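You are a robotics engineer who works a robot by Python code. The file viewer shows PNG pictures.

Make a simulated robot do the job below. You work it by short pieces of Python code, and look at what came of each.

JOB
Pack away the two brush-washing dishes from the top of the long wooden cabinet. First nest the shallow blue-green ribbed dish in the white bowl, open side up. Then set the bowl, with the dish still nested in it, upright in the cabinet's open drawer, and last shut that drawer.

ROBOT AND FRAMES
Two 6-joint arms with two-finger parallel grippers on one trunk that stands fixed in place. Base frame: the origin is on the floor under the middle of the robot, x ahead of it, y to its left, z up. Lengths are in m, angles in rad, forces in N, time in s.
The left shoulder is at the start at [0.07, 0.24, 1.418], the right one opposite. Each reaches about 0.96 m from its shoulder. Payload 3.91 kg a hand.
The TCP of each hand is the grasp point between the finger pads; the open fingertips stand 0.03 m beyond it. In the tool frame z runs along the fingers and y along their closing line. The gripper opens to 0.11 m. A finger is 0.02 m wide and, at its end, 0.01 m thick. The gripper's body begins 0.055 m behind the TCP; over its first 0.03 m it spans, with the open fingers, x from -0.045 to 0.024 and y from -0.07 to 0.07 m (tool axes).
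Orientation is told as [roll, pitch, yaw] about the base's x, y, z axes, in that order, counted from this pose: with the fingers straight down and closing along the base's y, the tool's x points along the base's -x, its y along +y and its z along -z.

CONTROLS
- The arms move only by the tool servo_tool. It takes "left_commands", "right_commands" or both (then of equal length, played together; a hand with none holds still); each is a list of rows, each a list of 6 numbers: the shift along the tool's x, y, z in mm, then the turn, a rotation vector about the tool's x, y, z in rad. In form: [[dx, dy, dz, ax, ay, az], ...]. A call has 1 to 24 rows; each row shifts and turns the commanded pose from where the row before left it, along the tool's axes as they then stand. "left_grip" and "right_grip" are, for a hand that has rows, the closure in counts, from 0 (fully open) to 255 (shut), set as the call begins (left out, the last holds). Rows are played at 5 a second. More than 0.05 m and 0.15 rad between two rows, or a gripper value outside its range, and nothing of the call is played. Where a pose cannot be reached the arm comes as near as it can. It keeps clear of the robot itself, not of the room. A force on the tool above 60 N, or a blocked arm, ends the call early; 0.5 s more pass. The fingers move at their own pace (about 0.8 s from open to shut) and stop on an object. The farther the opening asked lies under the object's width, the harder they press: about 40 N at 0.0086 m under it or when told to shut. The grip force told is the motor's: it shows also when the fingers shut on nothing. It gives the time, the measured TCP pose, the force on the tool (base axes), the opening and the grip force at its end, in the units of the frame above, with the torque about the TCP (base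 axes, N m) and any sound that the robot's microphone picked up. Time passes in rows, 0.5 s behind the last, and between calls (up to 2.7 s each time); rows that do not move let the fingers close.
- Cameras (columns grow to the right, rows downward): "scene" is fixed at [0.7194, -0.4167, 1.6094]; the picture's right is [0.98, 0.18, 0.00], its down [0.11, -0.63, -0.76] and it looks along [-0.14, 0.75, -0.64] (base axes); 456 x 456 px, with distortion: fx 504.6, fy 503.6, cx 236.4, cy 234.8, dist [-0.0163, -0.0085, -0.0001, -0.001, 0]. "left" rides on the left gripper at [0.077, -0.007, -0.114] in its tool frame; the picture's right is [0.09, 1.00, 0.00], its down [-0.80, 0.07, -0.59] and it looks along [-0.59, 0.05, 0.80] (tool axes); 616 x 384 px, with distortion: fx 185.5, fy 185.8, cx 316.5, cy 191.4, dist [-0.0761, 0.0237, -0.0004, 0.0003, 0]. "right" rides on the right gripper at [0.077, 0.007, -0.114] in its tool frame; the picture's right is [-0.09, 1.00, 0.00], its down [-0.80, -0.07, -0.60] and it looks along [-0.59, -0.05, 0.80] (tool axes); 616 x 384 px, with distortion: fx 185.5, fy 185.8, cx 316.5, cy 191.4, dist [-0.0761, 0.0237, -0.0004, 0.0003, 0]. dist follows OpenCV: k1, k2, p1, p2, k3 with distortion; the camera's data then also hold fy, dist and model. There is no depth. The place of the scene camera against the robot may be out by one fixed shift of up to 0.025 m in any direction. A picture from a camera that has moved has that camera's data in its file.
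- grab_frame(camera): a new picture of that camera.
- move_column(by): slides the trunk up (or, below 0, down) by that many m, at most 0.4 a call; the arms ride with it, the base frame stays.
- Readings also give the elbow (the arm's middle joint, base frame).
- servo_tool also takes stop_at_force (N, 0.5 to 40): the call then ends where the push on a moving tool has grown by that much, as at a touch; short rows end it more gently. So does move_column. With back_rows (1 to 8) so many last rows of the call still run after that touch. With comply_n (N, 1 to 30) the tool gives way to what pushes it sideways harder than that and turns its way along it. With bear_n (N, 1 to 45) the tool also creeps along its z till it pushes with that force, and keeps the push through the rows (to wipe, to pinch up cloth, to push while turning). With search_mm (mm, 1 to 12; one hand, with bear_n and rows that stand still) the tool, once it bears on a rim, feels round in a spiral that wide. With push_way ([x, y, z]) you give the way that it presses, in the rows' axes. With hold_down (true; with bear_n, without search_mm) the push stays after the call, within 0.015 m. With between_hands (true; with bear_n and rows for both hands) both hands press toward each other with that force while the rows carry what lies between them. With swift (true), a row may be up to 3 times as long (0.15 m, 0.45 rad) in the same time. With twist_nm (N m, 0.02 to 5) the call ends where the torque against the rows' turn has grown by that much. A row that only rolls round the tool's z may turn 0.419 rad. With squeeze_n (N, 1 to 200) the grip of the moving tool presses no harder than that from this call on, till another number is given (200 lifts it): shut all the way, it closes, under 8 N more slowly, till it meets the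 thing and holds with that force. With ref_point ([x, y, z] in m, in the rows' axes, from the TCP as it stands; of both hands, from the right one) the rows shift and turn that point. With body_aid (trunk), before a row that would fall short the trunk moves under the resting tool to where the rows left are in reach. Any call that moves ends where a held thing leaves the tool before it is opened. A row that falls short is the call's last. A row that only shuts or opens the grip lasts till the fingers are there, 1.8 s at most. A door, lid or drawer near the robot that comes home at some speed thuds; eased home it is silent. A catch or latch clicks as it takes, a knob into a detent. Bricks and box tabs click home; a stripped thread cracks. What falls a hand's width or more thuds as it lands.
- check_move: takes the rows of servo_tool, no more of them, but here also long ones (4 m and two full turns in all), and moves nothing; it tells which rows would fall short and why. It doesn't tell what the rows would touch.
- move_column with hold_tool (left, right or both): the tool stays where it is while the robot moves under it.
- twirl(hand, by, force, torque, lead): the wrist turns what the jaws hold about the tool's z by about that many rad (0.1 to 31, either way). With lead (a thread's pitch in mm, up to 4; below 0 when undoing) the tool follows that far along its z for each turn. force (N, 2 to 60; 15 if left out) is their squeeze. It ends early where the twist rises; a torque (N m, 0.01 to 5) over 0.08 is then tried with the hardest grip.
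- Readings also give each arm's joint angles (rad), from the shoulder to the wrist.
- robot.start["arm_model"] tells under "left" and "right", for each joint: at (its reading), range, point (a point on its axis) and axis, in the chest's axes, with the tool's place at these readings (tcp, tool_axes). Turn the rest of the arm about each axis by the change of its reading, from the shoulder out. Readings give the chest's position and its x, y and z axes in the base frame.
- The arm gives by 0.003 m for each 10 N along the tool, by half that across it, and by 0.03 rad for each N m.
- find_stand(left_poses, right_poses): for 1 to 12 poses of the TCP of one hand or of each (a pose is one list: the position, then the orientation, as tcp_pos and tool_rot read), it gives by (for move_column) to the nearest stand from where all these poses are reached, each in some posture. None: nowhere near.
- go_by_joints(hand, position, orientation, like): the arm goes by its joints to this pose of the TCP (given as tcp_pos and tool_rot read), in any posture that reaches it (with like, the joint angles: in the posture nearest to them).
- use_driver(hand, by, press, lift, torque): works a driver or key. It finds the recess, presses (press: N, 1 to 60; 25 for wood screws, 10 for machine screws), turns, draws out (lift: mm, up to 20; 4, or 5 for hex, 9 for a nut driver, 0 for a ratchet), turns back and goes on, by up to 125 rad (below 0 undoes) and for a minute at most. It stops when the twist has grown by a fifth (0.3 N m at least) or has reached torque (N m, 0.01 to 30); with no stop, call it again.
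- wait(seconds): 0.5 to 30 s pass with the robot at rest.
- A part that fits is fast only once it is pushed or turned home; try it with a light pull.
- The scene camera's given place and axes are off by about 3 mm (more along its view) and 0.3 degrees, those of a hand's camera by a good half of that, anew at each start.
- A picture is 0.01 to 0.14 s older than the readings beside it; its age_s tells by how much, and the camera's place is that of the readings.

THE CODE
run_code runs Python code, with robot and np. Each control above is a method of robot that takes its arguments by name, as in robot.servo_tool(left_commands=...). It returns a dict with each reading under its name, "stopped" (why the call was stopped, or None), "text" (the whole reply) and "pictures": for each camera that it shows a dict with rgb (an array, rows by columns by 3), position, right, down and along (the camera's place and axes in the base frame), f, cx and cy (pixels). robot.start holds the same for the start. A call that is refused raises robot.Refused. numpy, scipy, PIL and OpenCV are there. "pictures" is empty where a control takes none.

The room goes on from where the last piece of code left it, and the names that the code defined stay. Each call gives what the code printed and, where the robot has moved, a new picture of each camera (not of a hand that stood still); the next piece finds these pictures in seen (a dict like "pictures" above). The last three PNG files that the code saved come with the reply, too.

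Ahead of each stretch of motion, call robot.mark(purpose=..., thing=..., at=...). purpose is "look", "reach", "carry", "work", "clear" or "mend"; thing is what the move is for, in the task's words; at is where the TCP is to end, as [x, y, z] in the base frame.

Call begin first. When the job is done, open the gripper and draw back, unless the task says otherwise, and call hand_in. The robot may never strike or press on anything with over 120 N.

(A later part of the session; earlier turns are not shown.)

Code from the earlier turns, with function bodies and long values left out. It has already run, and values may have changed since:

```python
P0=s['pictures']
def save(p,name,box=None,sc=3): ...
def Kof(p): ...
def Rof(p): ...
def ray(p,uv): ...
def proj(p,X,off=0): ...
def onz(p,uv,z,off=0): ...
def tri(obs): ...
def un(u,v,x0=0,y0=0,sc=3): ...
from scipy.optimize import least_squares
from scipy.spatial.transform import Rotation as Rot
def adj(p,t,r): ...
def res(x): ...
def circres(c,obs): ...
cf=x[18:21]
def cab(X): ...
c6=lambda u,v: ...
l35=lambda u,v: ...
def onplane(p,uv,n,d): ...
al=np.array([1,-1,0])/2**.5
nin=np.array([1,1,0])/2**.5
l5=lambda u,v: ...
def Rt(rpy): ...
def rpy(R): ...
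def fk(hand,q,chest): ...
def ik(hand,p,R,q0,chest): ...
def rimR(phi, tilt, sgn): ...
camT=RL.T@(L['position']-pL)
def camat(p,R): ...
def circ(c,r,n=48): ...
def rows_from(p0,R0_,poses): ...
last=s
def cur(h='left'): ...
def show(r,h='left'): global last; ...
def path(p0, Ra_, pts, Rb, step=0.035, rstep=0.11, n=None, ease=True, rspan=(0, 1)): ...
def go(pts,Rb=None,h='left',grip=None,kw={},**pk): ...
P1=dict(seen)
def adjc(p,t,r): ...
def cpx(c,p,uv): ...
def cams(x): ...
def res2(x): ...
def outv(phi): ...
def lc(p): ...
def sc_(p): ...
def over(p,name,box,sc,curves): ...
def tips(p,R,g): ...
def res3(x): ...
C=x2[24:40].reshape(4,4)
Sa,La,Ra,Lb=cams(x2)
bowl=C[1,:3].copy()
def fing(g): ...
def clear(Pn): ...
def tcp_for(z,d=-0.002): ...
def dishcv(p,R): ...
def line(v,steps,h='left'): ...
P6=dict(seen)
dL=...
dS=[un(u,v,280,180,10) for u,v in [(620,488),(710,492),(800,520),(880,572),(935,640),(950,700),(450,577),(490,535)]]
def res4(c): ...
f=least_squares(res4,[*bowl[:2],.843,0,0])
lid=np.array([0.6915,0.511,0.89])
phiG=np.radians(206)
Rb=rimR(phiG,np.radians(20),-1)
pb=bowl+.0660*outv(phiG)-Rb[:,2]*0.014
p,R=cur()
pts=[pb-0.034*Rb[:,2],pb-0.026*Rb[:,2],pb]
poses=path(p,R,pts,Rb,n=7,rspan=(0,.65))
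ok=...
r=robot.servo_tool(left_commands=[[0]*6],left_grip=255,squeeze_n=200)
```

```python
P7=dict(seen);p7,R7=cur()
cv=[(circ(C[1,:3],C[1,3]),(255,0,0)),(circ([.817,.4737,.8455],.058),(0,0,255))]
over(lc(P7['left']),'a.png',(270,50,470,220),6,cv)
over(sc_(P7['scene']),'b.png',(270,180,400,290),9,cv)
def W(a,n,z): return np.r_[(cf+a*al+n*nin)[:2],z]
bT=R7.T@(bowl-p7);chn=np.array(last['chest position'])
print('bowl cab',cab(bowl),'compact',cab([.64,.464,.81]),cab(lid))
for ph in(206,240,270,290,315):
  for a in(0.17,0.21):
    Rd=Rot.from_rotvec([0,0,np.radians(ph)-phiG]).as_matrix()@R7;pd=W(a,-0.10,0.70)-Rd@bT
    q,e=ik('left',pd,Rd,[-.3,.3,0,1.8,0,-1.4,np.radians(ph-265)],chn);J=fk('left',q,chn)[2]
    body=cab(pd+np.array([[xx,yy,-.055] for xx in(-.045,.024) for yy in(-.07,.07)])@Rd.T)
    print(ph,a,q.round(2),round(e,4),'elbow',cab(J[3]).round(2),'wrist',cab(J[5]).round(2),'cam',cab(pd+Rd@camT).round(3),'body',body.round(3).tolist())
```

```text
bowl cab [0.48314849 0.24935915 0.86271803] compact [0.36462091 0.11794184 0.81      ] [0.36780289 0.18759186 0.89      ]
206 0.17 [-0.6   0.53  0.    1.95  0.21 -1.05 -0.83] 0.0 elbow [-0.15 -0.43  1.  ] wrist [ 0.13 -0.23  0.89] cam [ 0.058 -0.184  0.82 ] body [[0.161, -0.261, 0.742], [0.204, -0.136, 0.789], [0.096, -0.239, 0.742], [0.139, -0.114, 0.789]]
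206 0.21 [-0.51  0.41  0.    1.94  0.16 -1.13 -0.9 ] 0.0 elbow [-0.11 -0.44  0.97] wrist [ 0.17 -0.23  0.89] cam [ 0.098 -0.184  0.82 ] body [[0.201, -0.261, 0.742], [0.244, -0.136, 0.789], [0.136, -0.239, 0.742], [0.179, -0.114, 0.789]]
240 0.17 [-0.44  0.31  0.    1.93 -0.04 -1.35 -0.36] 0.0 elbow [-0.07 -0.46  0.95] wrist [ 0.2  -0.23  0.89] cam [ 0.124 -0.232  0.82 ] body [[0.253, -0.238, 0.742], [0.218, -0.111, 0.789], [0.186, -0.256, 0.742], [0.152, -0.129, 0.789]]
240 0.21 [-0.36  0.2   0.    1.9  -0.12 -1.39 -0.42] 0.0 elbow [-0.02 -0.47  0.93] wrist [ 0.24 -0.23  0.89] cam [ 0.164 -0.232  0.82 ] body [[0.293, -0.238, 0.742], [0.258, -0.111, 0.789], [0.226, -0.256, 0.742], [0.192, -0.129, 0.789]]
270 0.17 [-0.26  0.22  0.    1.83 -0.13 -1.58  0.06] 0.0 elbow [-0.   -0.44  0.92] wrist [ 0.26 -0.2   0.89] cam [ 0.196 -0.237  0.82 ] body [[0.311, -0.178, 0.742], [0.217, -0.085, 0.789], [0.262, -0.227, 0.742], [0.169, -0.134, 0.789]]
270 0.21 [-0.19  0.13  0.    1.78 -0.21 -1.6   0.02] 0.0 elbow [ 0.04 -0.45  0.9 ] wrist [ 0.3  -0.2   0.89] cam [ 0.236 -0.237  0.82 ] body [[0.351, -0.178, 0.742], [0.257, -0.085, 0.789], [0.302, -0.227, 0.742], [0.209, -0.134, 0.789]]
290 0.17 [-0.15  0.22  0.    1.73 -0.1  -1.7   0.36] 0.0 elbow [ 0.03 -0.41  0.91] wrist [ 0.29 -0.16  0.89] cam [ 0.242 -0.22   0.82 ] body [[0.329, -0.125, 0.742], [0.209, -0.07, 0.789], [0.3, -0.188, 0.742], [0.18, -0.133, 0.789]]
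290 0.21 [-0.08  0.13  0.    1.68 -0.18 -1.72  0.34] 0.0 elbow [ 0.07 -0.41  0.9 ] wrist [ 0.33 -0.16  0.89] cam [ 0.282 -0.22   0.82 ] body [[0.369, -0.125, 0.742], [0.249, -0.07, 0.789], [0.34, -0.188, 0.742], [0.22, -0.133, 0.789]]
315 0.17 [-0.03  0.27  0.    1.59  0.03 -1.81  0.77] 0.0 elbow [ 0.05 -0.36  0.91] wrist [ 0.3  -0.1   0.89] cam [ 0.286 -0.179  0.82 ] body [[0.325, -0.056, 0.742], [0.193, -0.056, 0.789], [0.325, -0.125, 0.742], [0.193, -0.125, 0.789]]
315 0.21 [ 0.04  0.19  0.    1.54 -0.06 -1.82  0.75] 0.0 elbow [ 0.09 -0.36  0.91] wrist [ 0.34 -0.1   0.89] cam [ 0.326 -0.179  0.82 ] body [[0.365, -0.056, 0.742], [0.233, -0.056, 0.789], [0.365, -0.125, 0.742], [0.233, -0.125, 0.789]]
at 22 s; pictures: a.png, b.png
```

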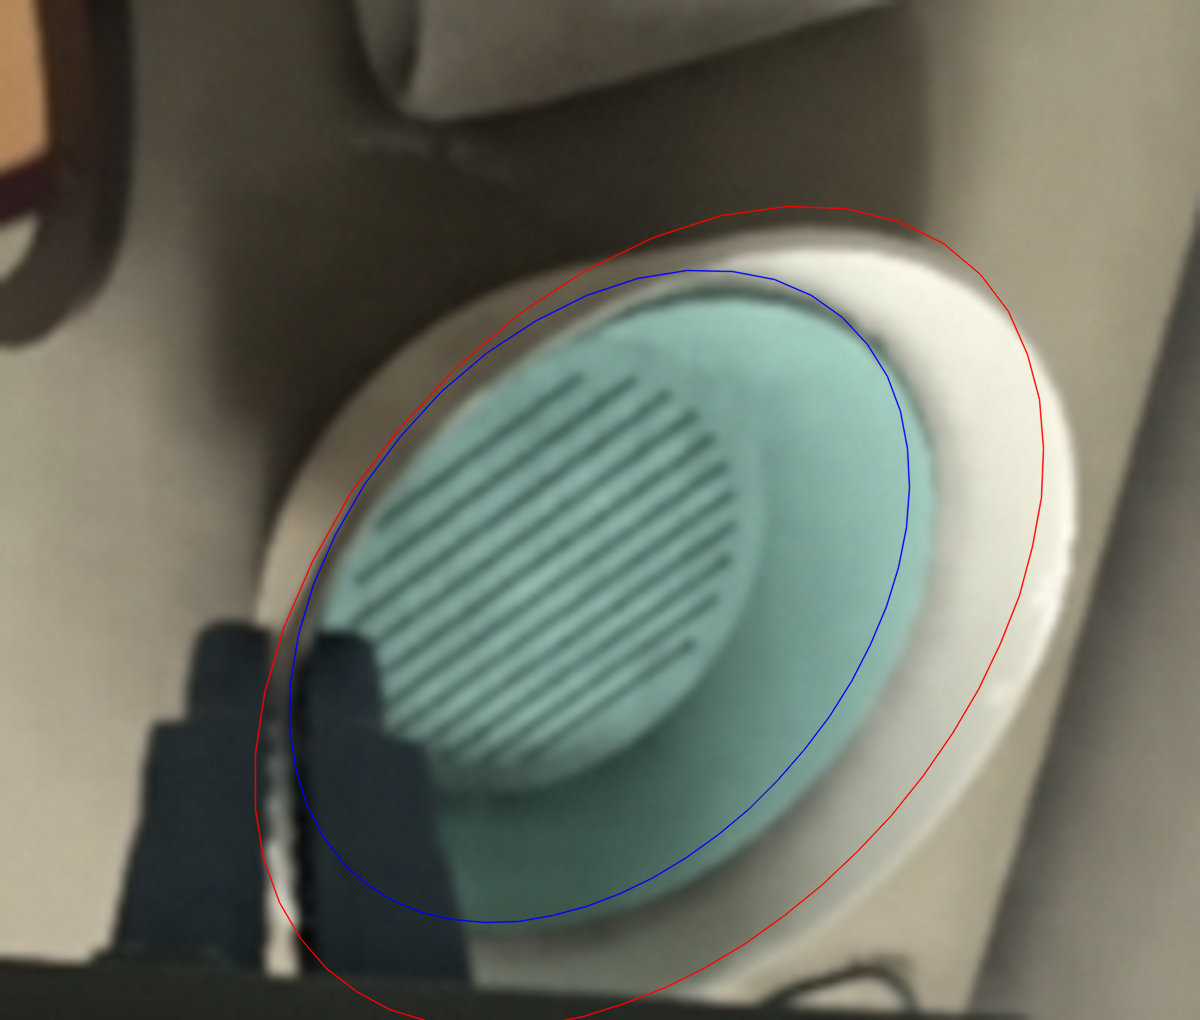

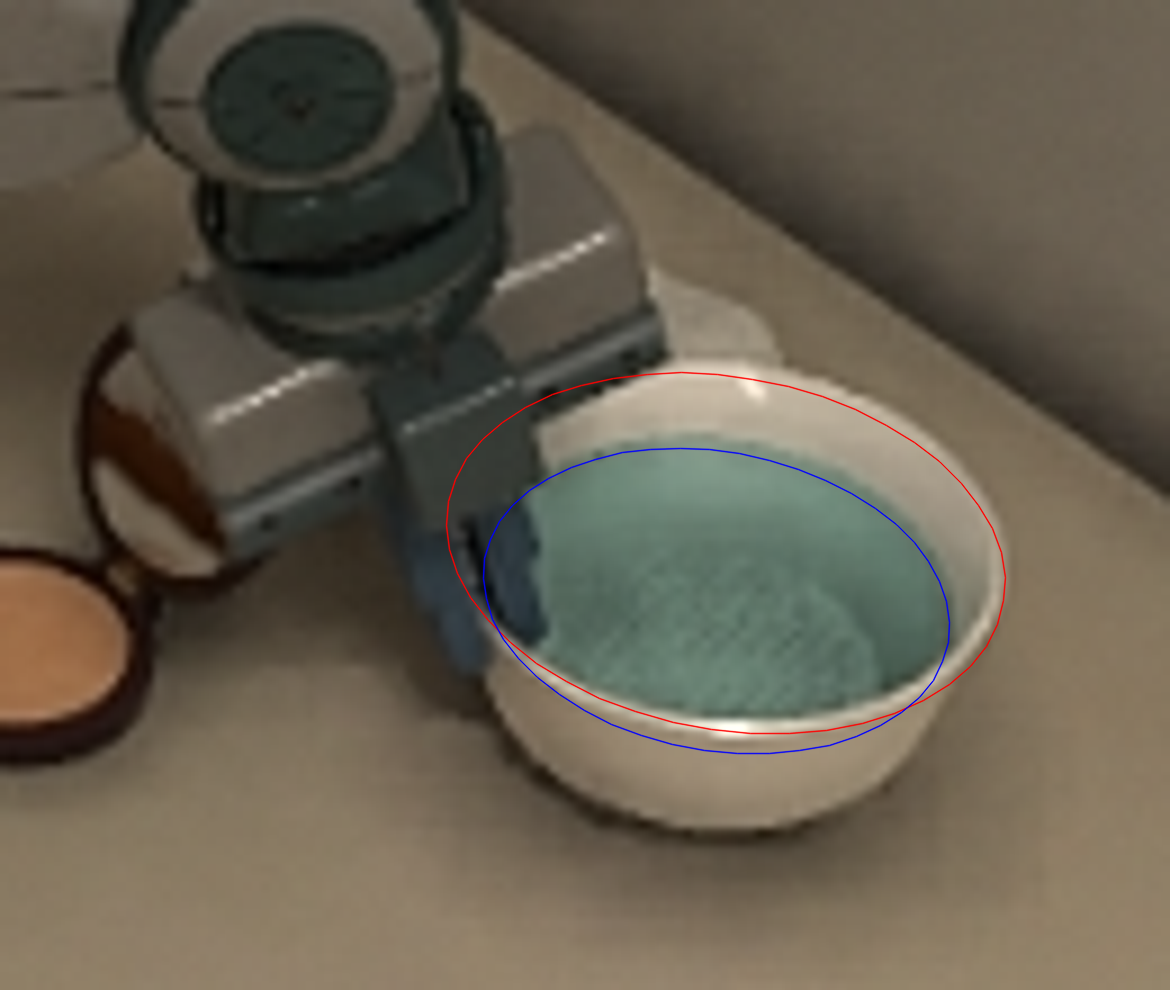

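```python
def fitrim(obs,rad,c0):
    def rs(c):
        n=np.array([c[3],c[4],1.]);n/=np.linalg.norm(n);r=[]
        for p,uv in obs:
            d=ray(p,uv);X=p['position']+d*(((c[:3]-p['position'])@n)/(d@n))[:,None];r.append(np.linalg.norm(X-c[:3],axis=1)-rad)
        return np.concatenate(r)
    f=least_squares(rs,[*c0,0,0]);n=np.array([f.x[3],f.x[4],1.]);return f.x[:3],n/np.linalg.norm(n),np.abs(f.fun).max()
bL=[un(u,v,270,50,6) for u,v in [(830,227),(930,243),(1010,305),(1062,400),(1077,510),(1062,620),(1010,740),(930,850),(840,930),(740,990),(720,240)]]
bS=[un(u,v,270,180,9) for u,v in [(690,361),(790,369),(880,406),(960,470),(1002,550),(990,630),(930,692),(850,728),(750,738),(650,722),(560,680)]]
cB,nB,e=fitrim([(lc(P7['left']),bL),(sc_(P7['scene']),bS)],.0687,bowl);print(cB.round(4),nB.round(3),e)
bT=R7.T@(cB-p7);bN=R7.T@nB
def level(R,nT):
    n=R@nT;ax=np.cross(n,[0,0,1.]);return Rot.from_rotvec(ax).as_matrix()@R
Rd=Rot.from_rotvec([0,0,np.radians(285)-phiG]).as_matrix()@level(R7,bN)
def tcpB(a,n,z): return W(a,n,z)-Rd@bT
pov=tcpB(0.185,-0.108,0.80);p,R=cur()
pts=[p+[0,0,.19],W(0.42,0.02,1.06),pov+[0,0,.2],pov]
poses=path(p,R,pts,Rd,step=0.036,rspan=(0.12,0.95));print(len(poses))
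Mb=Rot.from_rotvec(np.cross([0,0,1.],nB)).as_matrix()
bpts=(np.vstack([circ([0,0,z],r) for z,r in((0,.069),(-.02,.061),(-.04,.056),(-.053,.05),(-.064,.04),(-.064,.02))])@Mb.T+cB-p7)@R7
lidp=np.array([lid+al*.042*np.sin(t)+np.array([0,0,.04])*(np.cos(t)-1) for t in np.linspace(-2,2,20)])
q=np.array(last['left_joint angles'])
for a,b in poses:
    B=bpts@b.T+a;q,e=ik('left',a,b,q,chn);cb_=cab(B)
    print(cab(a+b@bT).round(3),'lid',np.linalg.norm(B[:,None]-lidp,axis=2).min().round(3),'counter',np.hypot(np.minimum(cb_[:,1],0),np.maximum(cb_[:,2]-.799,0)).min().round(3),'nmin',cb_[:,1].min().round(3),q.round(2),round(e,3))
print(robot.check_move(left_commands=rows_from(p,R,poses))['text'])
```

```text
[0.8162 0.4696 0.8674] [-0.077 -0.038  0.996] 0.0033662755746575734
21
[0.485 0.246 0.88 ] lid 0.031 counter 0.014 nmin 0.178 [ 0.7   0.29  0.    1.03  0.12 -1.43 -1.27] 0.0
[0.485 0.244 0.905] lid 0.04 counter 0.038 nmin 0.175 [ 0.71  0.3   0.    1.09  0.13 -1.49 -1.26] 0.0
[0.482 0.237 0.935] lid 0.045 counter 0.068 nmin 0.168 [ 0.71  0.3   0.    1.17  0.13 -1.58 -1.25] 0.0
[0.473 0.225 0.962] lid 0.047 counter 0.096 nmin 0.156 [ 0.7   0.3   0.    1.27  0.12 -1.68 -1.17] 0.0
[0.459 0.208 0.985] lid 0.049 counter 0.119 nmin 0.139 [ 0.69  0.3   0.    1.37  0.1  -1.78 -1.08] 0.0
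[0.443 0.185 1.001] lid 0.054 counter 0.135 nmin 0.116 [ 0.66  0.3   0.    1.48  0.08 -1.88 -0.98] 0.0
[0.423 0.159 1.011] lid 0.06 counter 0.145 nmin 0.09 [ 0.62  0.3   0.    1.59  0.07 -1.97 -0.89] 0.0
[0.403 0.133 1.015] lid 0.066 counter 0.15 nmin 0.064 [ 0.56  0.31  0.    1.71  0.07 -2.01 -0.79] 0.008
[0.381 0.106 1.015] lid 0.074 counter 0.15 nmin 0.037 [ 0.48  0.32  0.    1.82  0.09 -2.01 -0.68] 0.021
[0.358 0.079 1.011] lid 0.088 counter 0.146 nmin 0.01 [ 0.39  0.35  0.    1.92  0.12 -2.01 -0.56] 0.031
[0.335 0.052 1.003] lid 0.106 counter 0.139 nmin -0.016 [ 0.31  0.38  0.    2.01  0.17 -2.01 -0.42] 0.038
[0.312 0.027 0.993] lid 0.126 counter 0.129 nmin -0.042 [ 0.23  0.43  0.    2.09  0.24 -2.01 -0.28] 0.042
[0.289 0.002 0.98 ] lid 0.148 counter 0.117 nmin -0.067 [ 0.15  0.47  0.    2.15  0.3  -2.01 -0.13] 0.043
[ 0.267 -0.021  0.964] lid 0.17 counter 0.101 nmin -0.09 [ 0.07  0.5   0.    2.19  0.33 -2.01 -0.  ] 0.041
[ 0.246 -0.043  0.944] lid 0.192 counter 0.082 nmin -0.112 [ 0.01  0.5   0.    2.22  0.33 -2.01  0.1 ] 0.037
[ 0.227 -0.063  0.922] lid 0.209 counter 0.063 nmin -0.132 [-0.06  0.47  0.    2.22  0.28 -2.01  0.17] 0.032
[ 0.211 -0.08   0.896] lid 0.226 counter 0.051 nmin -0.149 [-0.1   0.43  0.    2.21  0.21 -2.01  0.22] 0.025
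[ 0.198 -0.094  0.867] lid 0.241 counter 0.046 nmin -0.163 [-0.13  0.38  0.    2.17  0.15 -2.01  0.27] 0.016
[ 0.188 -0.105  0.837] lid 0.254 counter 0.047 nmin -0.174 [-0.14  0.33  0.    2.11  0.1  -2.01  0.32] 0.005
[ 0.185 -0.108  0.812] lid 0.26 counter 0.041 nmin -0.177 [-0.15  0.3   0.    2.05  0.07 -1.97  0.32] 0.0
[ 0.185 -0.108  0.8  ] lid 0.262 counter 0.039 nmin -0.177 [-0.16  0.29  0.    2.03  0.05 -1.94  0.32] 0.0
left hand would fall short: row 8, 9, 10, 11, 12, 13 (row 8: joint 5 at its end (1 is at the shoulder); short by 0.012 m and 0.035 rad; another posture of the arm reaches the last pose; with body_aid the robot looks for a place from which the rows are in reach)
at 22 s; pictures: scene
```

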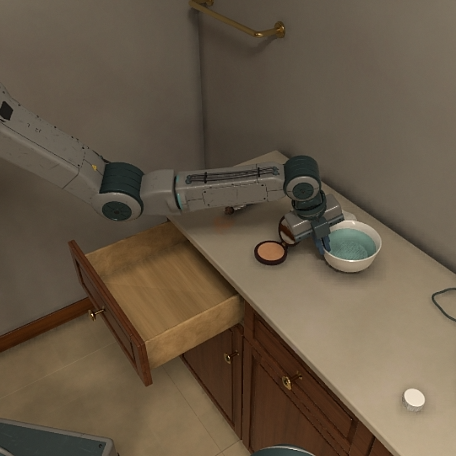

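```python
up=np.array([0,0,.125]);p,R=cur();p=p+up
def carrypts(): return [W(0.47,0.06,1.005),pov+[0,0,.19],pov]
poses=path(p,R,carrypts(),Rd,step=0.032,rspan=(0.0,1.0));print(len(poses))
q=np.array(last['left_joint angles'])
for a,b in poses+[(tcpB(0.185,-0.108,0.69),Rd)]:
    B=bpts@b.T+a;q,e=ik('left',a,b,q,chn+up);cb_=cab(B);J=fk('left',q,chn+up)[2]
    print(cab(a+b@bT).round(3),'lid',np.linalg.norm(B[:,None]-lidp,axis=2).min().round(3),'counter',np.hypot(np.minimum(cb_[:,1],0),np.maximum(cb_[:,2]-.799,0)).min().round(3),q.round(2),round(e,3),J[3].round(2))
print(cab(a+np.array([[xx,yy,-.055] for xx in(-.045,.024) for yy in(-.07,.07)])@Rd.T).round(3),cab(a+Rd@camT))
def pushR(t):
    z=nin*np.sin(t)-np.array([0,0,1.])*np.cos(t);y=-al;return np.array([np.cross(y,z),y,z]).T
for t in(20,30,40):
  for n in(-0.31,-0.02):
    Rk=pushR(np.radians(t));pk=W(.21,n,.70)-.025*Rk[:,2];q,e=ik('left',pk,Rk,q,chn+up);J=fk('left',q,chn+up)[2];print(t,n,q.round(2),round(e,3),J[3].round(2),cab(J[3]).round(2),J[5].round(2),(pk+Rk@camT).round(2))
```

```text
19
[0.484 0.236 0.993] lid 0.078 counter 0.126 [ 0.67  0.28  0.    1.05  0.11 -1.43 -1.22] 0.0 [0.34 0.35 1.14]
[0.477 0.215 0.993] lid 0.068 counter 0.127 [ 0.62  0.26  0.    1.15  0.08 -1.48 -1.13] 0.0 [0.32 0.35 1.12]
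[0.464 0.189 0.993] lid 0.056 counter 0.127 [ 0.56  0.25  0.    1.26  0.05 -1.55 -1.03] 0.0 [0.3  0.34 1.11]
[0.447 0.164 0.992] lid 0.049 counter 0.126 [ 0.49  0.24  0.    1.37  0.03 -1.61 -0.94] 0.0 [0.28 0.34 1.09]
[0.429 0.139 0.99 ] lid 0.047 counter 0.124 [ 0.43  0.23  0.    1.47  0.01 -1.66 -0.85] 0.0 [0.26 0.33 1.08]
[0.408 0.115 0.987] lid 0.05 counter 0.121 [ 0.37  0.23  0.    1.55 -0.   -1.71 -0.76] 0.0 [0.24 0.33 1.07]
[0.387 0.092 0.983] lid 0.062 counter 0.118 [ 0.31  0.22  0.    1.63 -0.02 -1.75 -0.67] 0.0 [0.22 0.33 1.06]
[0.365 0.068 0.978] lid 0.077 counter 0.113 [ 0.26  0.22  0.    1.7  -0.03 -1.79 -0.59] 0.0 [0.19 0.33 1.05]
[0.342 0.045 0.971] lid 0.096 counter 0.106 [ 0.2   0.22  0.    1.77 -0.03 -1.81 -0.5 ] 0.0 [0.17 0.33 1.05]
[0.32  0.023 0.963] lid 0.117 counter 0.099 [ 0.14  0.23  0.    1.82 -0.04 -1.83 -0.41] 0.0 [0.15 0.33 1.04]
[0.297 0.001 0.953] lid 0.139 counter 0.09 [ 0.07  0.23  0.    1.87 -0.04 -1.84 -0.32] 0.0 [0.12 0.33 1.04]
[ 0.275 -0.021  0.941] lid 0.162 counter 0.078 [ 0.01  0.23  0.    1.9  -0.04 -1.84 -0.23] 0.0 [0.1  0.34 1.03]
[ 0.253 -0.041  0.926] lid 0.182 counter 0.064 [-0.05  0.24  0.    1.92 -0.03 -1.83 -0.14] 0.0 [0.08 0.34 1.03]
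[ 0.233 -0.06   0.908] lid 0.201 counter 0.049 [-0.1   0.24  0.    1.92 -0.03 -1.8  -0.05] 0.0 [0.05 0.34 1.03]
[ 0.216 -0.076  0.886] lid 0.22 counter 0.043 [-0.14  0.24  0.    1.91 -0.03 -1.76  0.04] 0.0 [0.04 0.34 1.04]
[ 0.201 -0.09   0.861] lid 0.236 counter 0.041 [-0.18  0.23  0.    1.87 -0.03 -1.72  0.12] 0.0 [0.02 0.33 1.04]
[ 0.191 -0.1    0.834] lid 0.249 counter 0.042 [-0.19  0.22  0.    1.81 -0.04 -1.66  0.2 ] 0.0 [0.02 0.33 1.04]
[ 0.186 -0.106  0.811] lid 0.258 counter 0.039 [-0.19  0.21  0.    1.74 -0.04 -1.62  0.27] 0.0 [0.02 0.33 1.04]
[ 0.185 -0.108  0.8  ] lid 0.262 counter 0.039 [-0.18  0.21  0.    1.71 -0.04 -1.6   0.3 ] 0.0 [0.02 0.32 1.03]
[ 0.185 -0.108  0.69 ] lid 0.297 counter 0.039 [-0.11  0.15  0.    1.34 -0.09 -1.29  0.31] 0.0 [0.05 0.3  1.03]
[[ 0.335 -0.147  0.741]
 [ 0.217 -0.08   0.775]
 [ 0.301 -0.207  0.74 ]
 [ 0.183 -0.139  0.775]] [ 0.23377607 -0.23042928  0.8141524 ]
20 -0.31 [-0.59 -0.06  0.    1.69 -0.37 -0.88  0.95] 0.0 [-0.14  0.22  1.08] [-0.01 -0.61  1.08] [0.18 0.22 0.9 ] [0.15 0.18 0.8 ]
20 -0.02 [-0.1   0.35  0.    1.28  0.11 -0.95  0.81] 0.0 [0.05 0.38 1.05] [ 0.01 -0.35  1.05] [0.38 0.42 0.9 ] [0.35 0.39 0.8 ]
30 -0.31 [-0.62 -0.12  0.    1.64 -0.67 -0.72  1.14] 0.0 [-0.15  0.19  1.09] [-0.   -0.63  1.09] [0.15 0.19 0.89] [0.14 0.17 0.78]
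30 -0.02 [-0.15  0.31  0.    1.3  -0.13 -0.81  0.96] 0.0 [0.03 0.36 1.04] [ 0.01 -0.38  1.04] [0.36 0.4  0.89] [0.34 0.37 0.78]
40 -0.31 [-0.63 -0.16  0.    1.56 -1.07 -0.61  1.47] 0.0 [-0.15  0.18  1.09] [ 0.01 -0.64  1.09] [0.13 0.17 0.86] [0.13 0.16 0.76]
40 -0.02 [-0.18  0.26  0.    1.28 -0.43 -0.68  1.18] 0.0 [0.02 0.35 1.04] [ 0.01 -0.4   1.04] [0.34 0.38 0.86] [0.33 0.37 0.76]
at 22 s; pictures: none, as the robot has not moved
```

```python
phiE=np.radians(298)
Rd=Rot.from_rotvec([0,0,phiE-phiG]).as_matrix()@level(R7,bN)
robot.mark(purpose='carry',thing='white bowl with the dish nested in it',at=tcpB(0.178,-0.106,0.70).tolist())
show(robot.move_column(by=0.125))
```

```text
{'stopped': None, 'time_s': 24.5, 'left_tcp_pos': [0.7524, 0.4421, 1.0006], 'left_tool_rot': [0.342, 0.005, -1.122], 'left_force': [-0.7, 1.0, -3.1], 'left_wrist_torque': [-0.1, 0.15, 0.02], 'left_finger_gap': 0.0031, 'left_grip_force': 39.6, 'left_joint angles': [0.695, 0.286, 0.0, 1.026, 0.117, -1.407, -1.272], 'left_elbow': [0.3339, 0.355, 1.1423], 'chest position': [0.0074, 0.0015, 1.4316]}
at 25 s; pictures: scene, right, left
```

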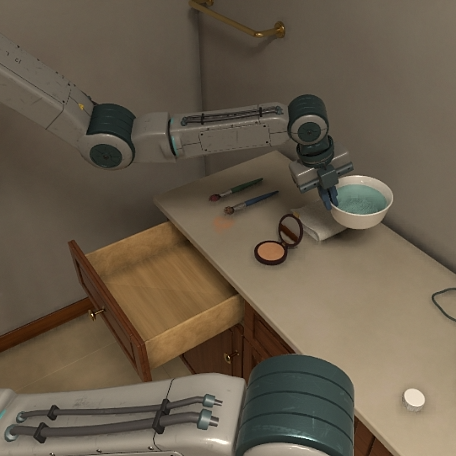

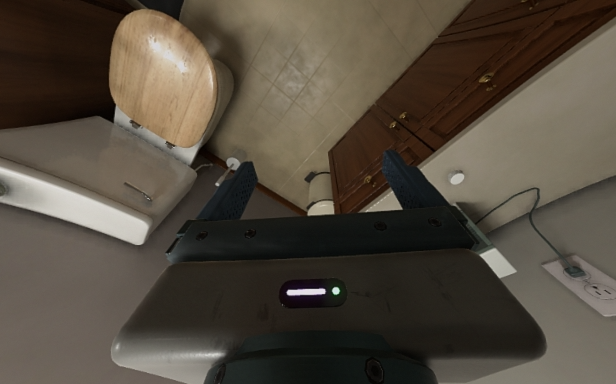

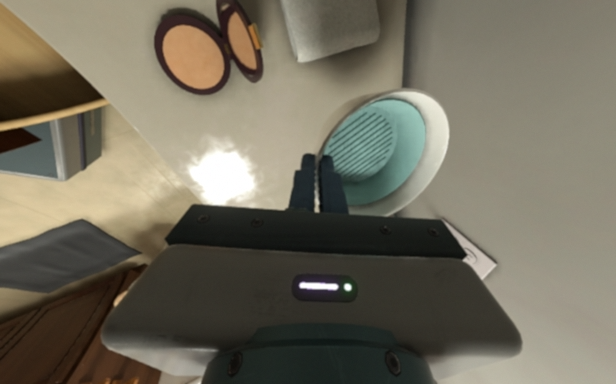

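```python
P8=dict(seen);p8,R8=cur()
cB,nB,e=fitrim([(lc(P7['left']),bL[:-1]),(sc_(P7['scene']),bS)],.0687,bowl);print(cB.round(4),nB.round(3),e)
def rimcv(c,n,r): return circ([0,0,0],r)@Rot.from_rotvec(np.cross([0,0,1.],n)).as_matrix().T+c
X=(rimcv(cB,nB,.0687)-p7)@R7@R8.T+p8
over(lc(P8['left']),'a.png',(270,50,470,220),6,[(X,(255,0,0))])
over(sc_(P8['scene']),'b.png',(300,150,410,245),11,[(X,(255,0,0))]+tips(p8,R8,.003))
```

```text
[0.8162 0.4694 0.8676] [-0.074 -0.039  0.997] 0.0033239838456090576
at 25 s; pictures: a.png, b.png
```

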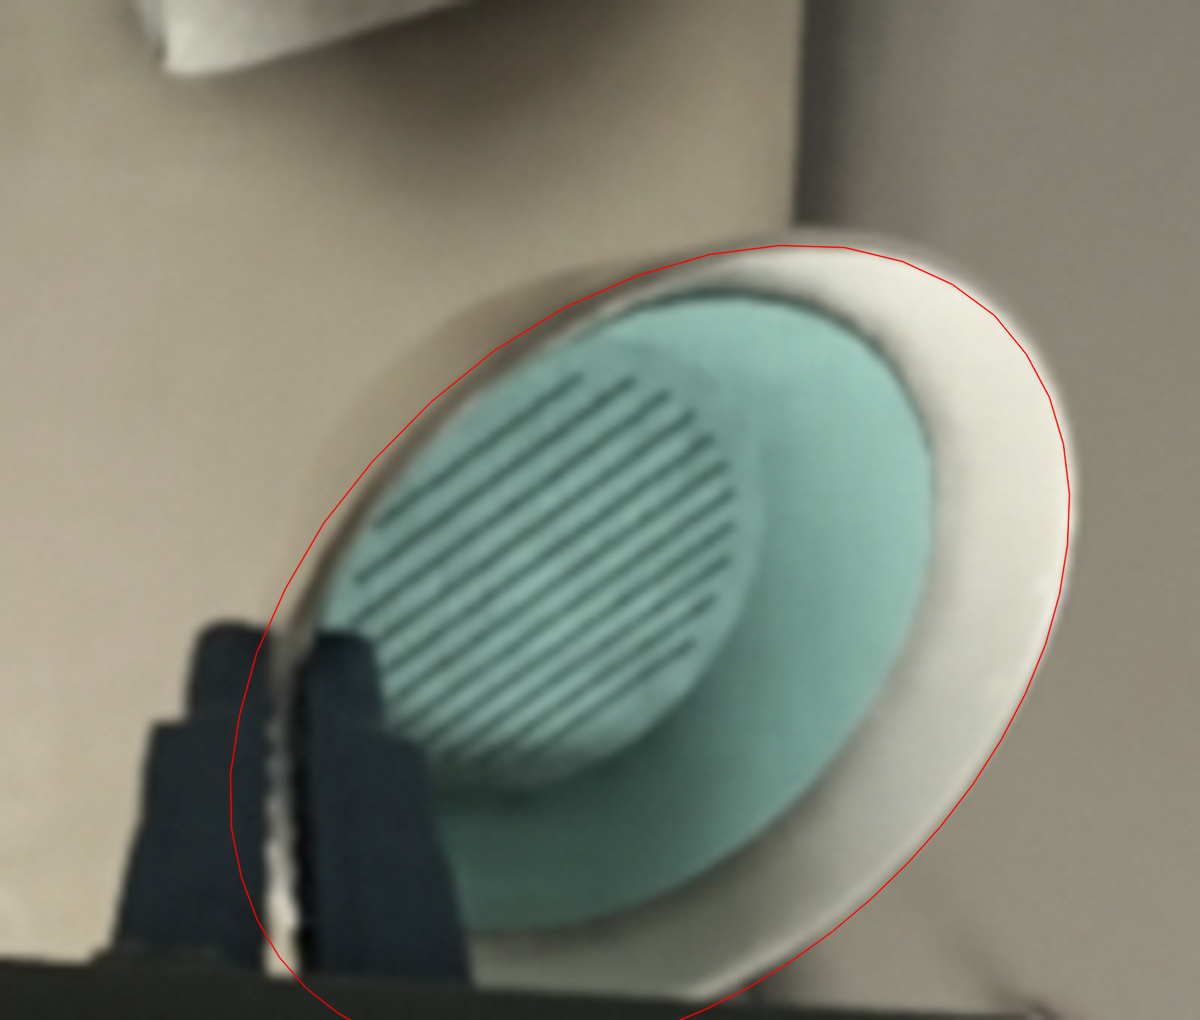

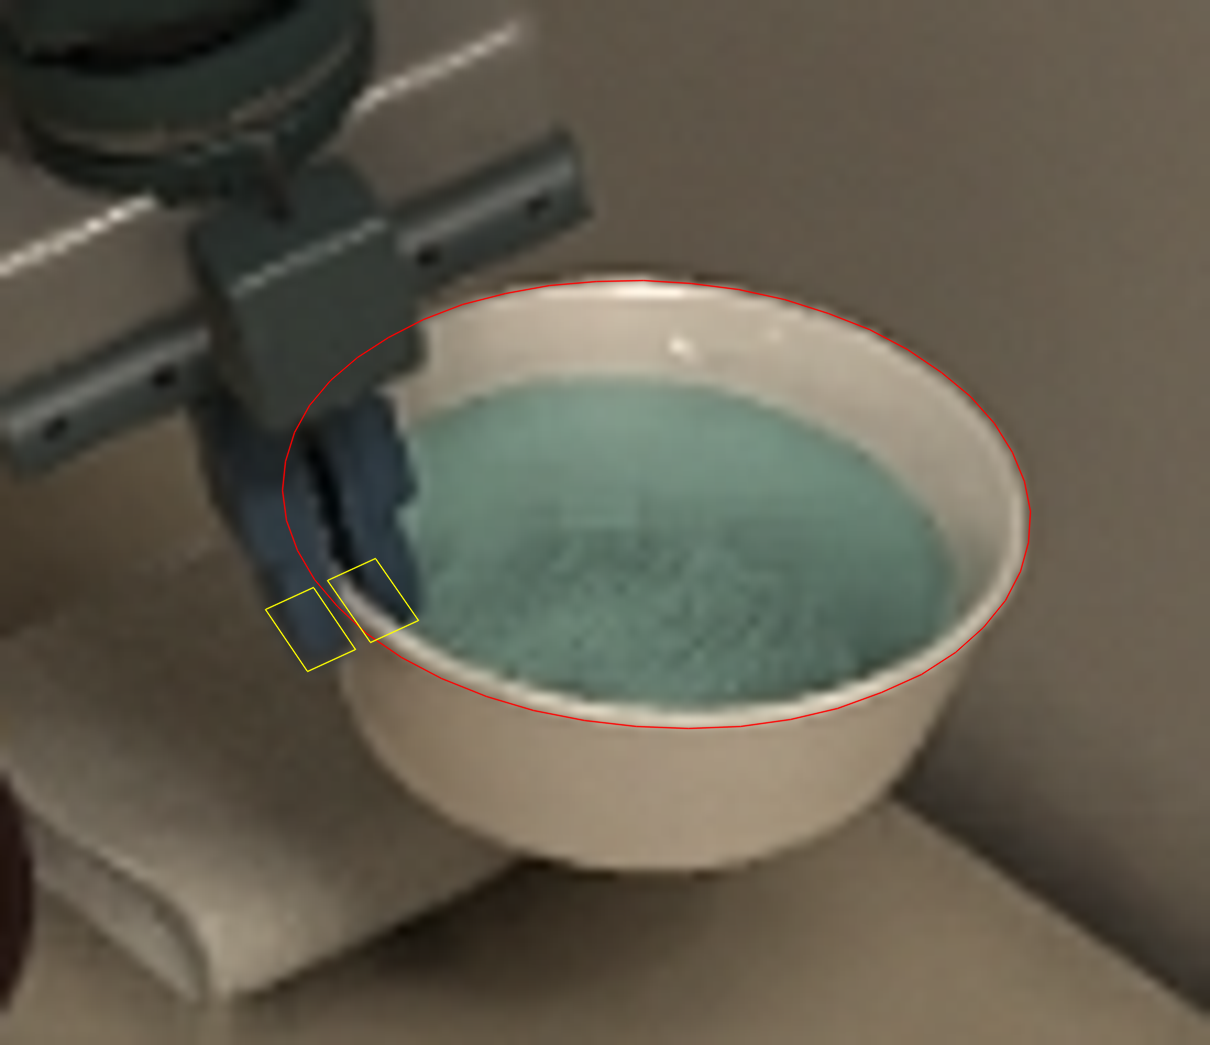

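```python
cB=np.array([0.818,0.4715,0.866]);nB=np.array([-.054,-.028,1]);nB/=np.linalg.norm(nB)
bT=R7.T@(cB-p7);bN=R7.T@nB
Rd=Rot.from_rotvec([0,0,phiE-phiG]).as_matrix()@level(R7,bN)
pov=tcpB(0.178,-0.108,0.765);p,R=cur()
pts=[W(0.47,0.06,1.005),pov+[0,0,.24],pov]
poses=path(p,R,pts,Rd,n=23,rspan=(0,.95));mins=[]
for a,b in poses:
    B=bpts@b.T+a;cb_=cab(B)
    mins.append([np.linalg.norm(B[:,None]-lidp,axis=2).min(),np.hypot(np.minimum(cb_[:,1],0),np.maximum(cb_[:,2]-.799,0)).min(),cb_[:,1].min()+.22])
mins=np.min(mins,0);t=robot.check_move(left_commands=rows_from(p,R,poses+[(tcpB(0.178,-0.108,0.69),Rd)]))['text'];print(mins,t)
if mins.min()>0.03 and t.startswith('every row'):
    r=go(pts,Rd,n=23,rspan=(0,.95));p,R=cur();print(cab(p+R@bT))
```

```text
[0.04712898 0.03083348 0.04330526] every row is in reach
{'stopped': None, 'time_s': 30.3, 'left_tcp_pos': [0.3805, 0.3721, 0.7771], 'left_tool_rot': [0.274, -0.011, 0.495], 'left_force': [0.0, -0.5, -1.8], 'left_wrist_torque': [-0.21, -0.11, -0.02], 'left_finger_gap': 0.0031, 'left_grip_force': 40.3, 'left_joint angles': [-0.108, 0.194, 0.0, 1.543, -0.052, -1.555, 0.508], 'left_elbow': [0.0452, 0.3179, 1.0303], "left joints allow a turn about the tool's z of": [3.491, -2.443], 'chest position': [0.0038, 0.0015, 1.4319]}
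[ 0.17943181 -0.10708691  0.76238748]
at 30 s; pictures: scene, left
```

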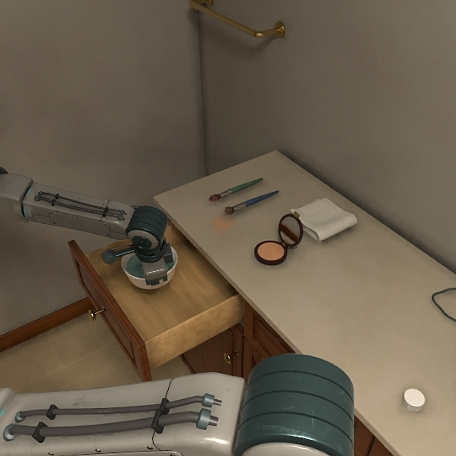

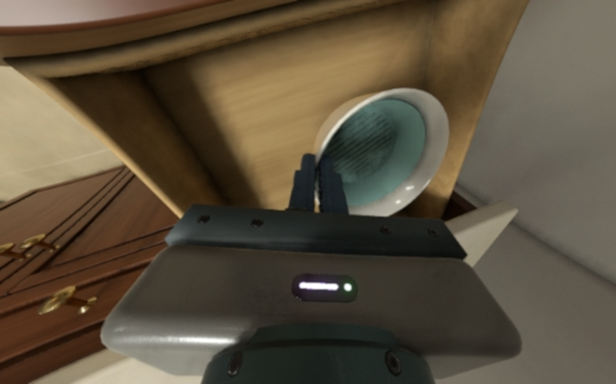

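```python
P9=dict(seen);L9=lc(P9['left'])
X,e=tri([(La['position'],ray(La,l5(345,268))),(L9['position'],ray(L9,(143,71)))]);print('floor corner',cab(X).round(4),e)
X2,e=tri([(La['position'],ray(La,l35(985,4))),(L9['position'],ray(L9,(518,210)))]);print('counter corner',cab(X2).round(4),e)
if 0.625<X[2]<0.648:
    r=robot.servo_tool(left_commands=line([0,0,-1],[5]*10+[3,2.5]+[1.8]*12),stop_at_force=4);show(r);p,R=cur();print(cab(p+R@bT))
```

```text
floor corner [ 0.3695 -0.2218  0.6354] [np.float64(0.0007502961849152482), np.float64(0.0007502961849152765)]
counter corner [1.000e-03 6.000e-04 8.012e-01] [np.float64(0.00019447462573621006), np.float64(0.0001944746257362035)]
{'stopped': "stopped in row 16 (left hand): the force on the tool changed by as much as was asked; the commanded pose now lies on the row's line, as far along as the tool got", 'time_s': 34.0, 'left_tcp_pos': [0.3808, 0.3706, 0.7202], 'left_tool_rot': [0.274, -0.009, 0.495], 'left_force': [0.3, -0.1, -1.2], 'left_wrist_torque': [-0.2, -0.08, 0.0], 'left_finger_gap': 0.0034, 'left_grip_force': 40.2, 'left_joint angles': [-0.068, 0.166, 0.0, 1.342, -0.082, -1.395, 0.517], 'left_elbow': [0.0604, 0.3079, 1.0281], "left joints allow a turn about the tool's z of": [3.491, -2.443], 'chest position': [0.0039, 0.0017, 1.4319]}
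[ 0.18069618 -0.10796364  0.70548076]
at 34 s; pictures: scene, left
```

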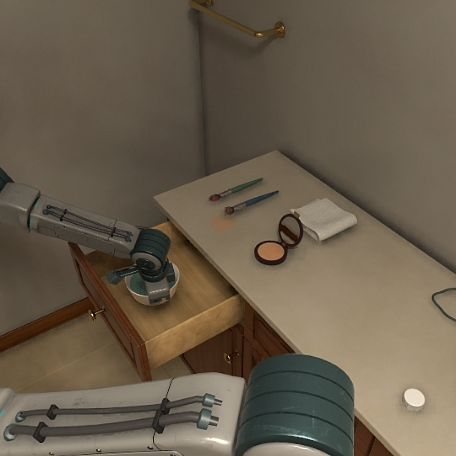

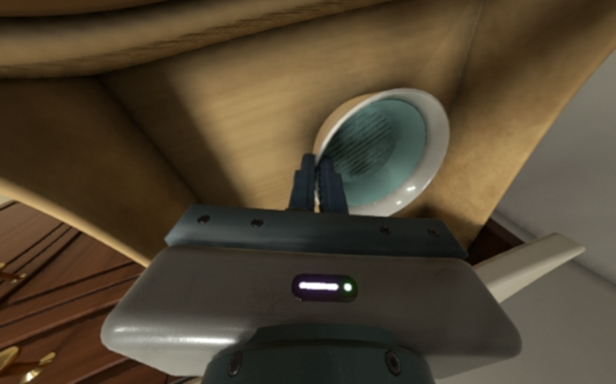

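```python
p,R=cur();bowlD=p+R@bT
robot.mark(purpose='clear',thing='white bowl',at=(p-[0,0,.001]).tolist())
r=robot.servo_tool(left_commands=line([0,0,-1],[1,0,0]),left_grip=195);show(r)
```

```text
{'stopped': None, 'time_s': 34.7, 'left_tcp_pos': [0.3804, 0.3714, 0.7175], 'left_tool_rot': [0.274, -0.009, 0.495], 'left_force': [0.0, -0.4, 0.0], 'left_mean force': [-0.24, 0.41, 0.41], 'left_wrist_torque': [0.05, 0.02, 0.0], 'left_finger_gap': 0.0264, 'left_grip_force': 0.3, 'left_joint angles': [-0.068, 0.166, 0.0, 1.335, -0.08, -1.389, 0.515], 'left_elbow': [0.062, 0.306, 1.0286], "left joints allow a turn about the tool's z of": [3.491, -2.443], 'chest position': [0.0036, 0.0012, 1.432]}
at 35 s; pictures: scene, left
```

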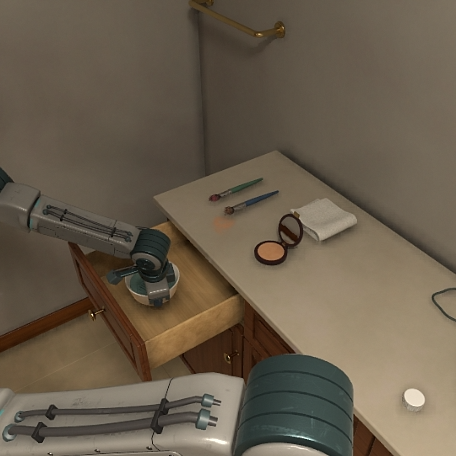

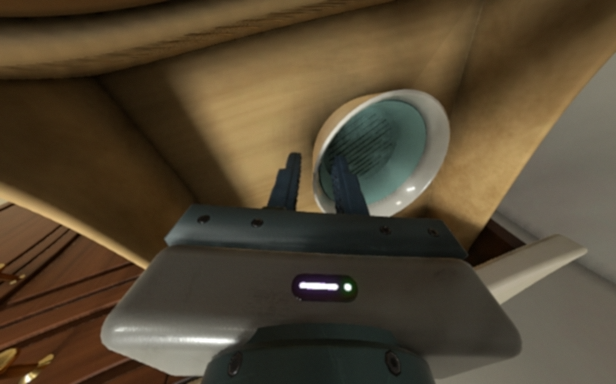

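```python
P10=dict(seen)
over(lc(P10['left']),'a.png',(270,50,470,220),6,[(circ(bowlD,.0687),(255,0,0))])
kn=W(.211,-.284,.701);t_=np.linspace(0,2*np.pi,30)
kc=kn+.019*(np.outer(np.cos(t_),al)+np.outer(np.sin(t_),[0,0,1]))
fr=np.array([W(a,-.251,z) for a,z in((.016,.77),(.406,.77),(.406,.627),(.016,.627),(.016,.77))])
over(sc_(P10['scene']),'b.png',(55,230,195,395),7,[(kc,(0,255,0)),(fr,(255,0,0))])
save(P1['right'],'c.png',box=(480,40,600,130),sc=9)
# neighbouring shut drawer's knob, from two views
X,e=tri([(Sa['position'],ray(Sa,(286.5,382))),(P1['right']['position'],ray(P1['right'],(537,82))),(Ra['position'],ray(Ra,un(698,311,316,0,4))),(L9['position'],ray(L9,(57,300)))]);print(cab(X).round(4),np.round(e,4))
X,e=tri([(Ra['position'],ray(Ra,un(717,352,316,0,4))),(L9['position'],ray(L9,(88,305)))]);print(cab(X).round(4),np.round(e,4))
```

```text
[ 0.6105 -0.0222  0.7028] [0.0022 0.0026 0.002  0.0016]
[0.6108 0.0127 0.7001] [0.0016 0.0016]
at 35 s; pictures: a.png, b.png, c.png
```

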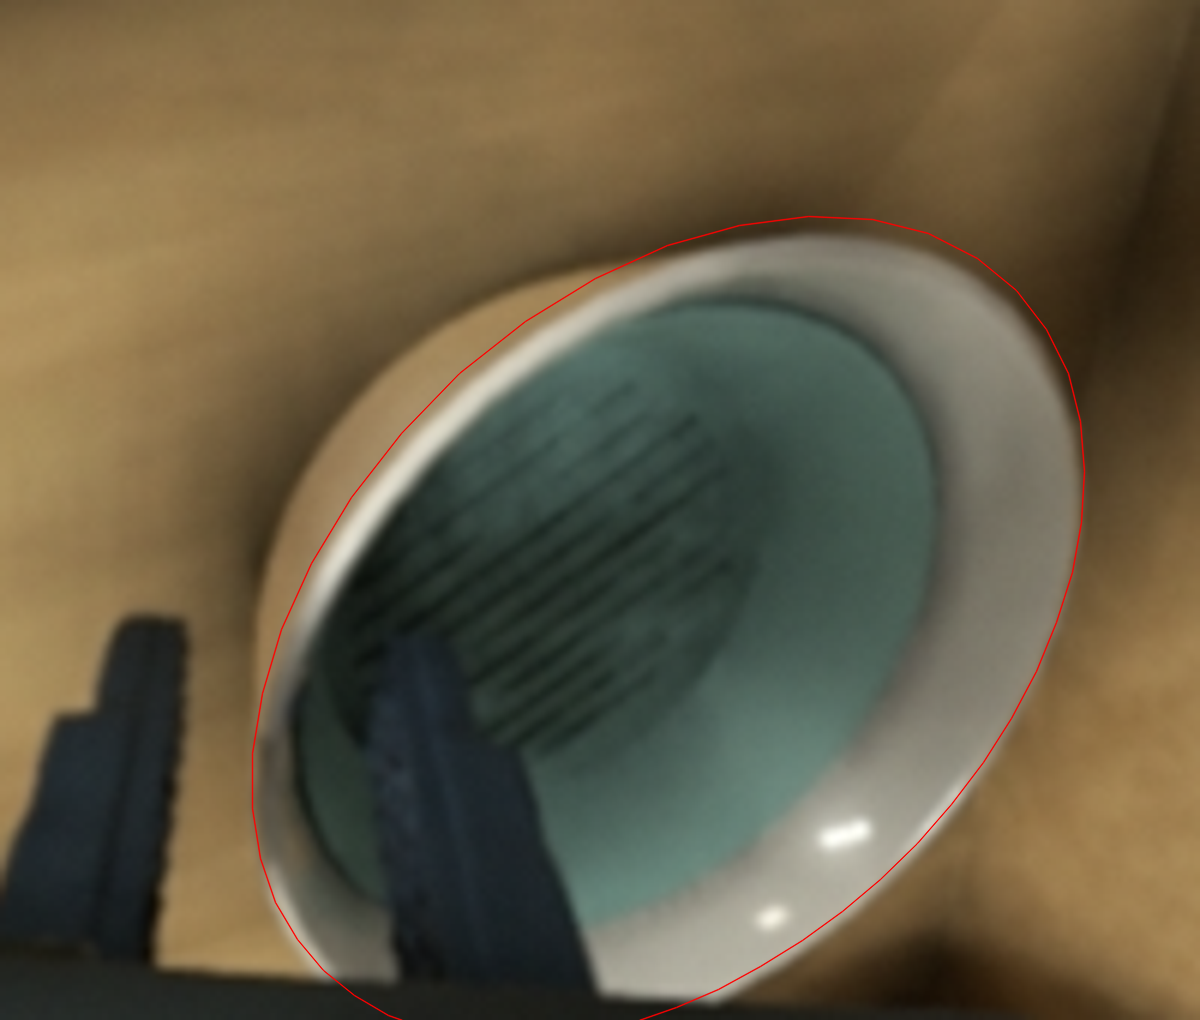

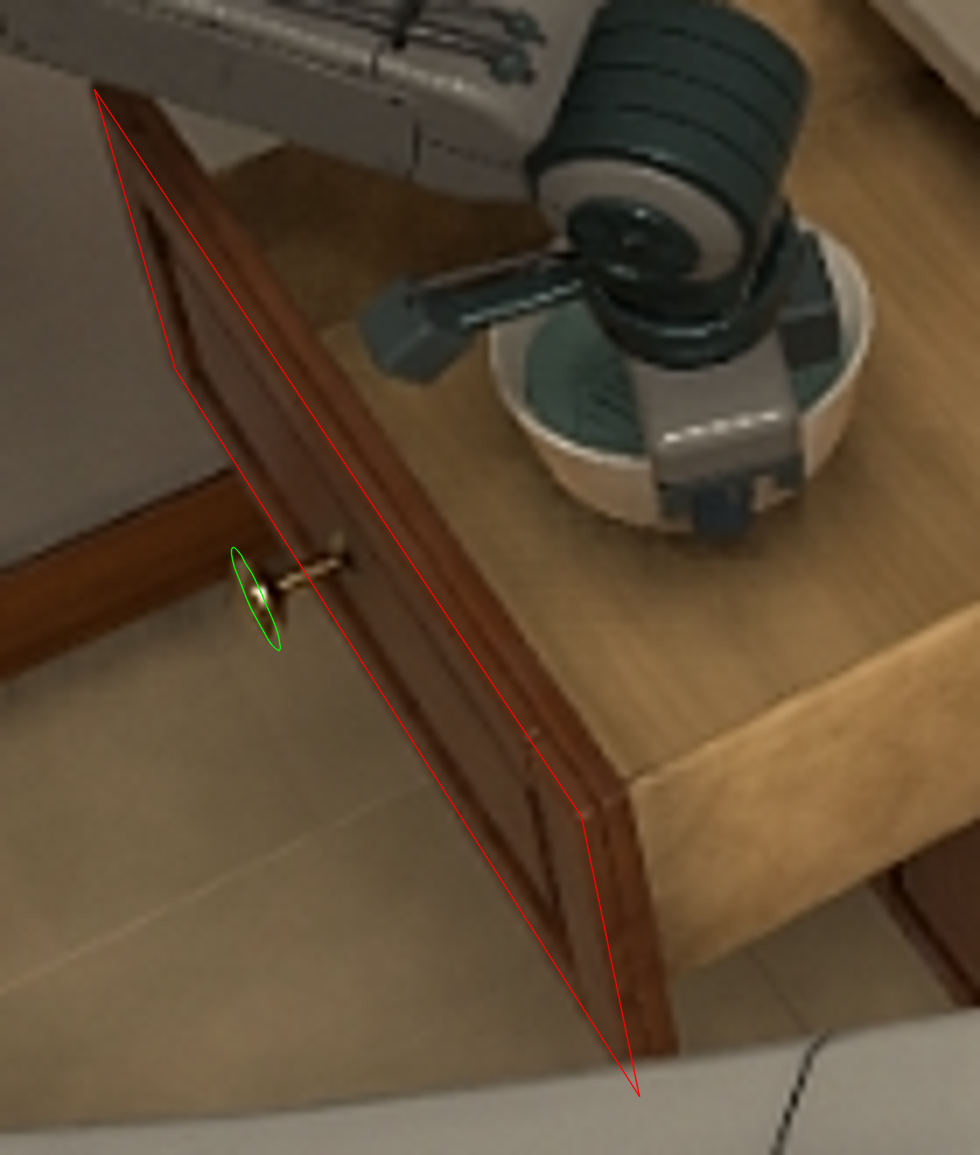

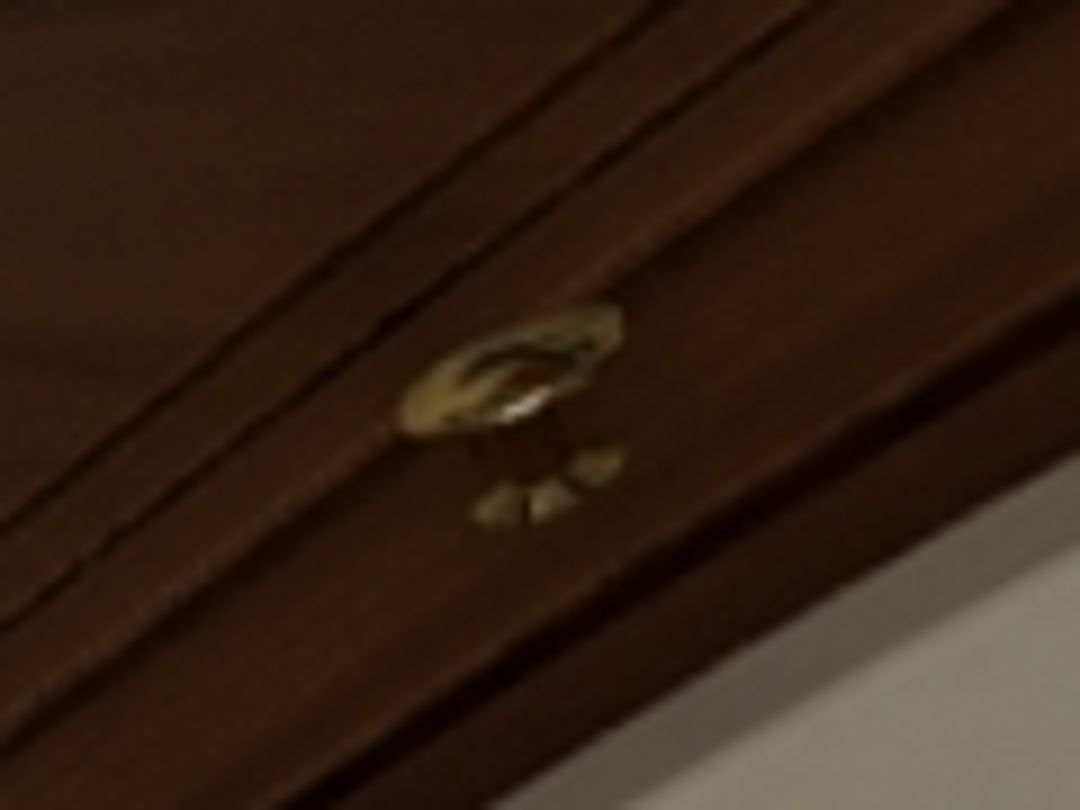

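```python
Rk=pushR(np.radians(25));edgeT=np.array([-.009,0,.029])
def tcpK(n,a=.211,z=.699): return W(a,n,z)-Rk@edgeT
pk=tcpK(-0.308);p,R=cur()
pts=[p+[0,0,.17]+0.03*outv(phiE),pk+[0,0,.19]-.045*nin,pk]
poses=path(p,R,pts,Rk,step=0.032,rspan=(0.12,.9))
hp=np.array([[xx,yy,zz] for xx in(-.01,.01) for yy in(-.023,-.013,.013,.023) for zz in(.03,.015,0,-.02,-.04)]+[[xx,yy,zz] for xx in(-.045,0,.024) for yy in(-.07,0,.07) for zz in(-.055,-.09)]+[[.09,0,-.095],[.06,0,-.095]])
def boxd(Pn,lo,hi): return np.linalg.norm(np.maximum(np.maximum(np.array(lo)-Pn,Pn-np.array(hi)),0),axis=1).min()
for a,b in poses:
    Hw=hp@b.T+a;H=cab(Hw)
    print(cab(a).round(3),'front',boxd(H,[.01,-.252,.62],[.41,-.235,.772]).round(3),'knob',boxd(H,[.193,-.29,.683],[.229,-.25,.719]).round(3),'rim',np.linalg.norm(Hw[:,None]-circ(bowlD,.067,200),axis=2).min().round(3))
print(robot.check_move(left_commands=rows_from(p,R,poses+[(tcpK(n),Rk) for n in(-.25,-.2,-.15,-.1,-.02)]))['text'])
```

```text
[ 0.248 -0.132  0.729] front 0.048 knob 0.105 rim 0.013
[ 0.251 -0.136  0.751] front 0.054 knob 0.106 rim 0.019
[ 0.253 -0.146  0.779] front 0.059 knob 0.101 rim 0.045
[ 0.254 -0.161  0.803] front 0.062 knob 0.1 rim 0.071
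[ 0.252 -0.18   0.824] front 0.049 knob 0.1 rim 0.094
[ 0.249 -0.204  0.841] front 0.041 knob 0.101 rim 0.114
[ 0.244 -0.23   0.851] front 0.044 knob 0.103 rim 0.13
[ 0.238 -0.258  0.855] front 0.049 knob 0.104 rim 0.143
[ 0.231 -0.285  0.85 ] front 0.052 knob 0.098 rim 0.152
[ 0.224 -0.309  0.835] front 0.053 knob 0.086 rim 0.156
[ 0.218 -0.325  0.812] front 0.055 knob 0.07 rim 0.154
[ 0.214 -0.333  0.784] front 0.06 knob 0.047 rim 0.148
[ 0.212 -0.334  0.756] front 0.06 knob 0.026 rim 0.14
[ 0.211 -0.331  0.733] front 0.057 knob 0.019 rim 0.134
[ 0.211 -0.328  0.721] front 0.055 knob 0.017 rim 0.132
every row is in reach
at 35 s; pictures: scene
```

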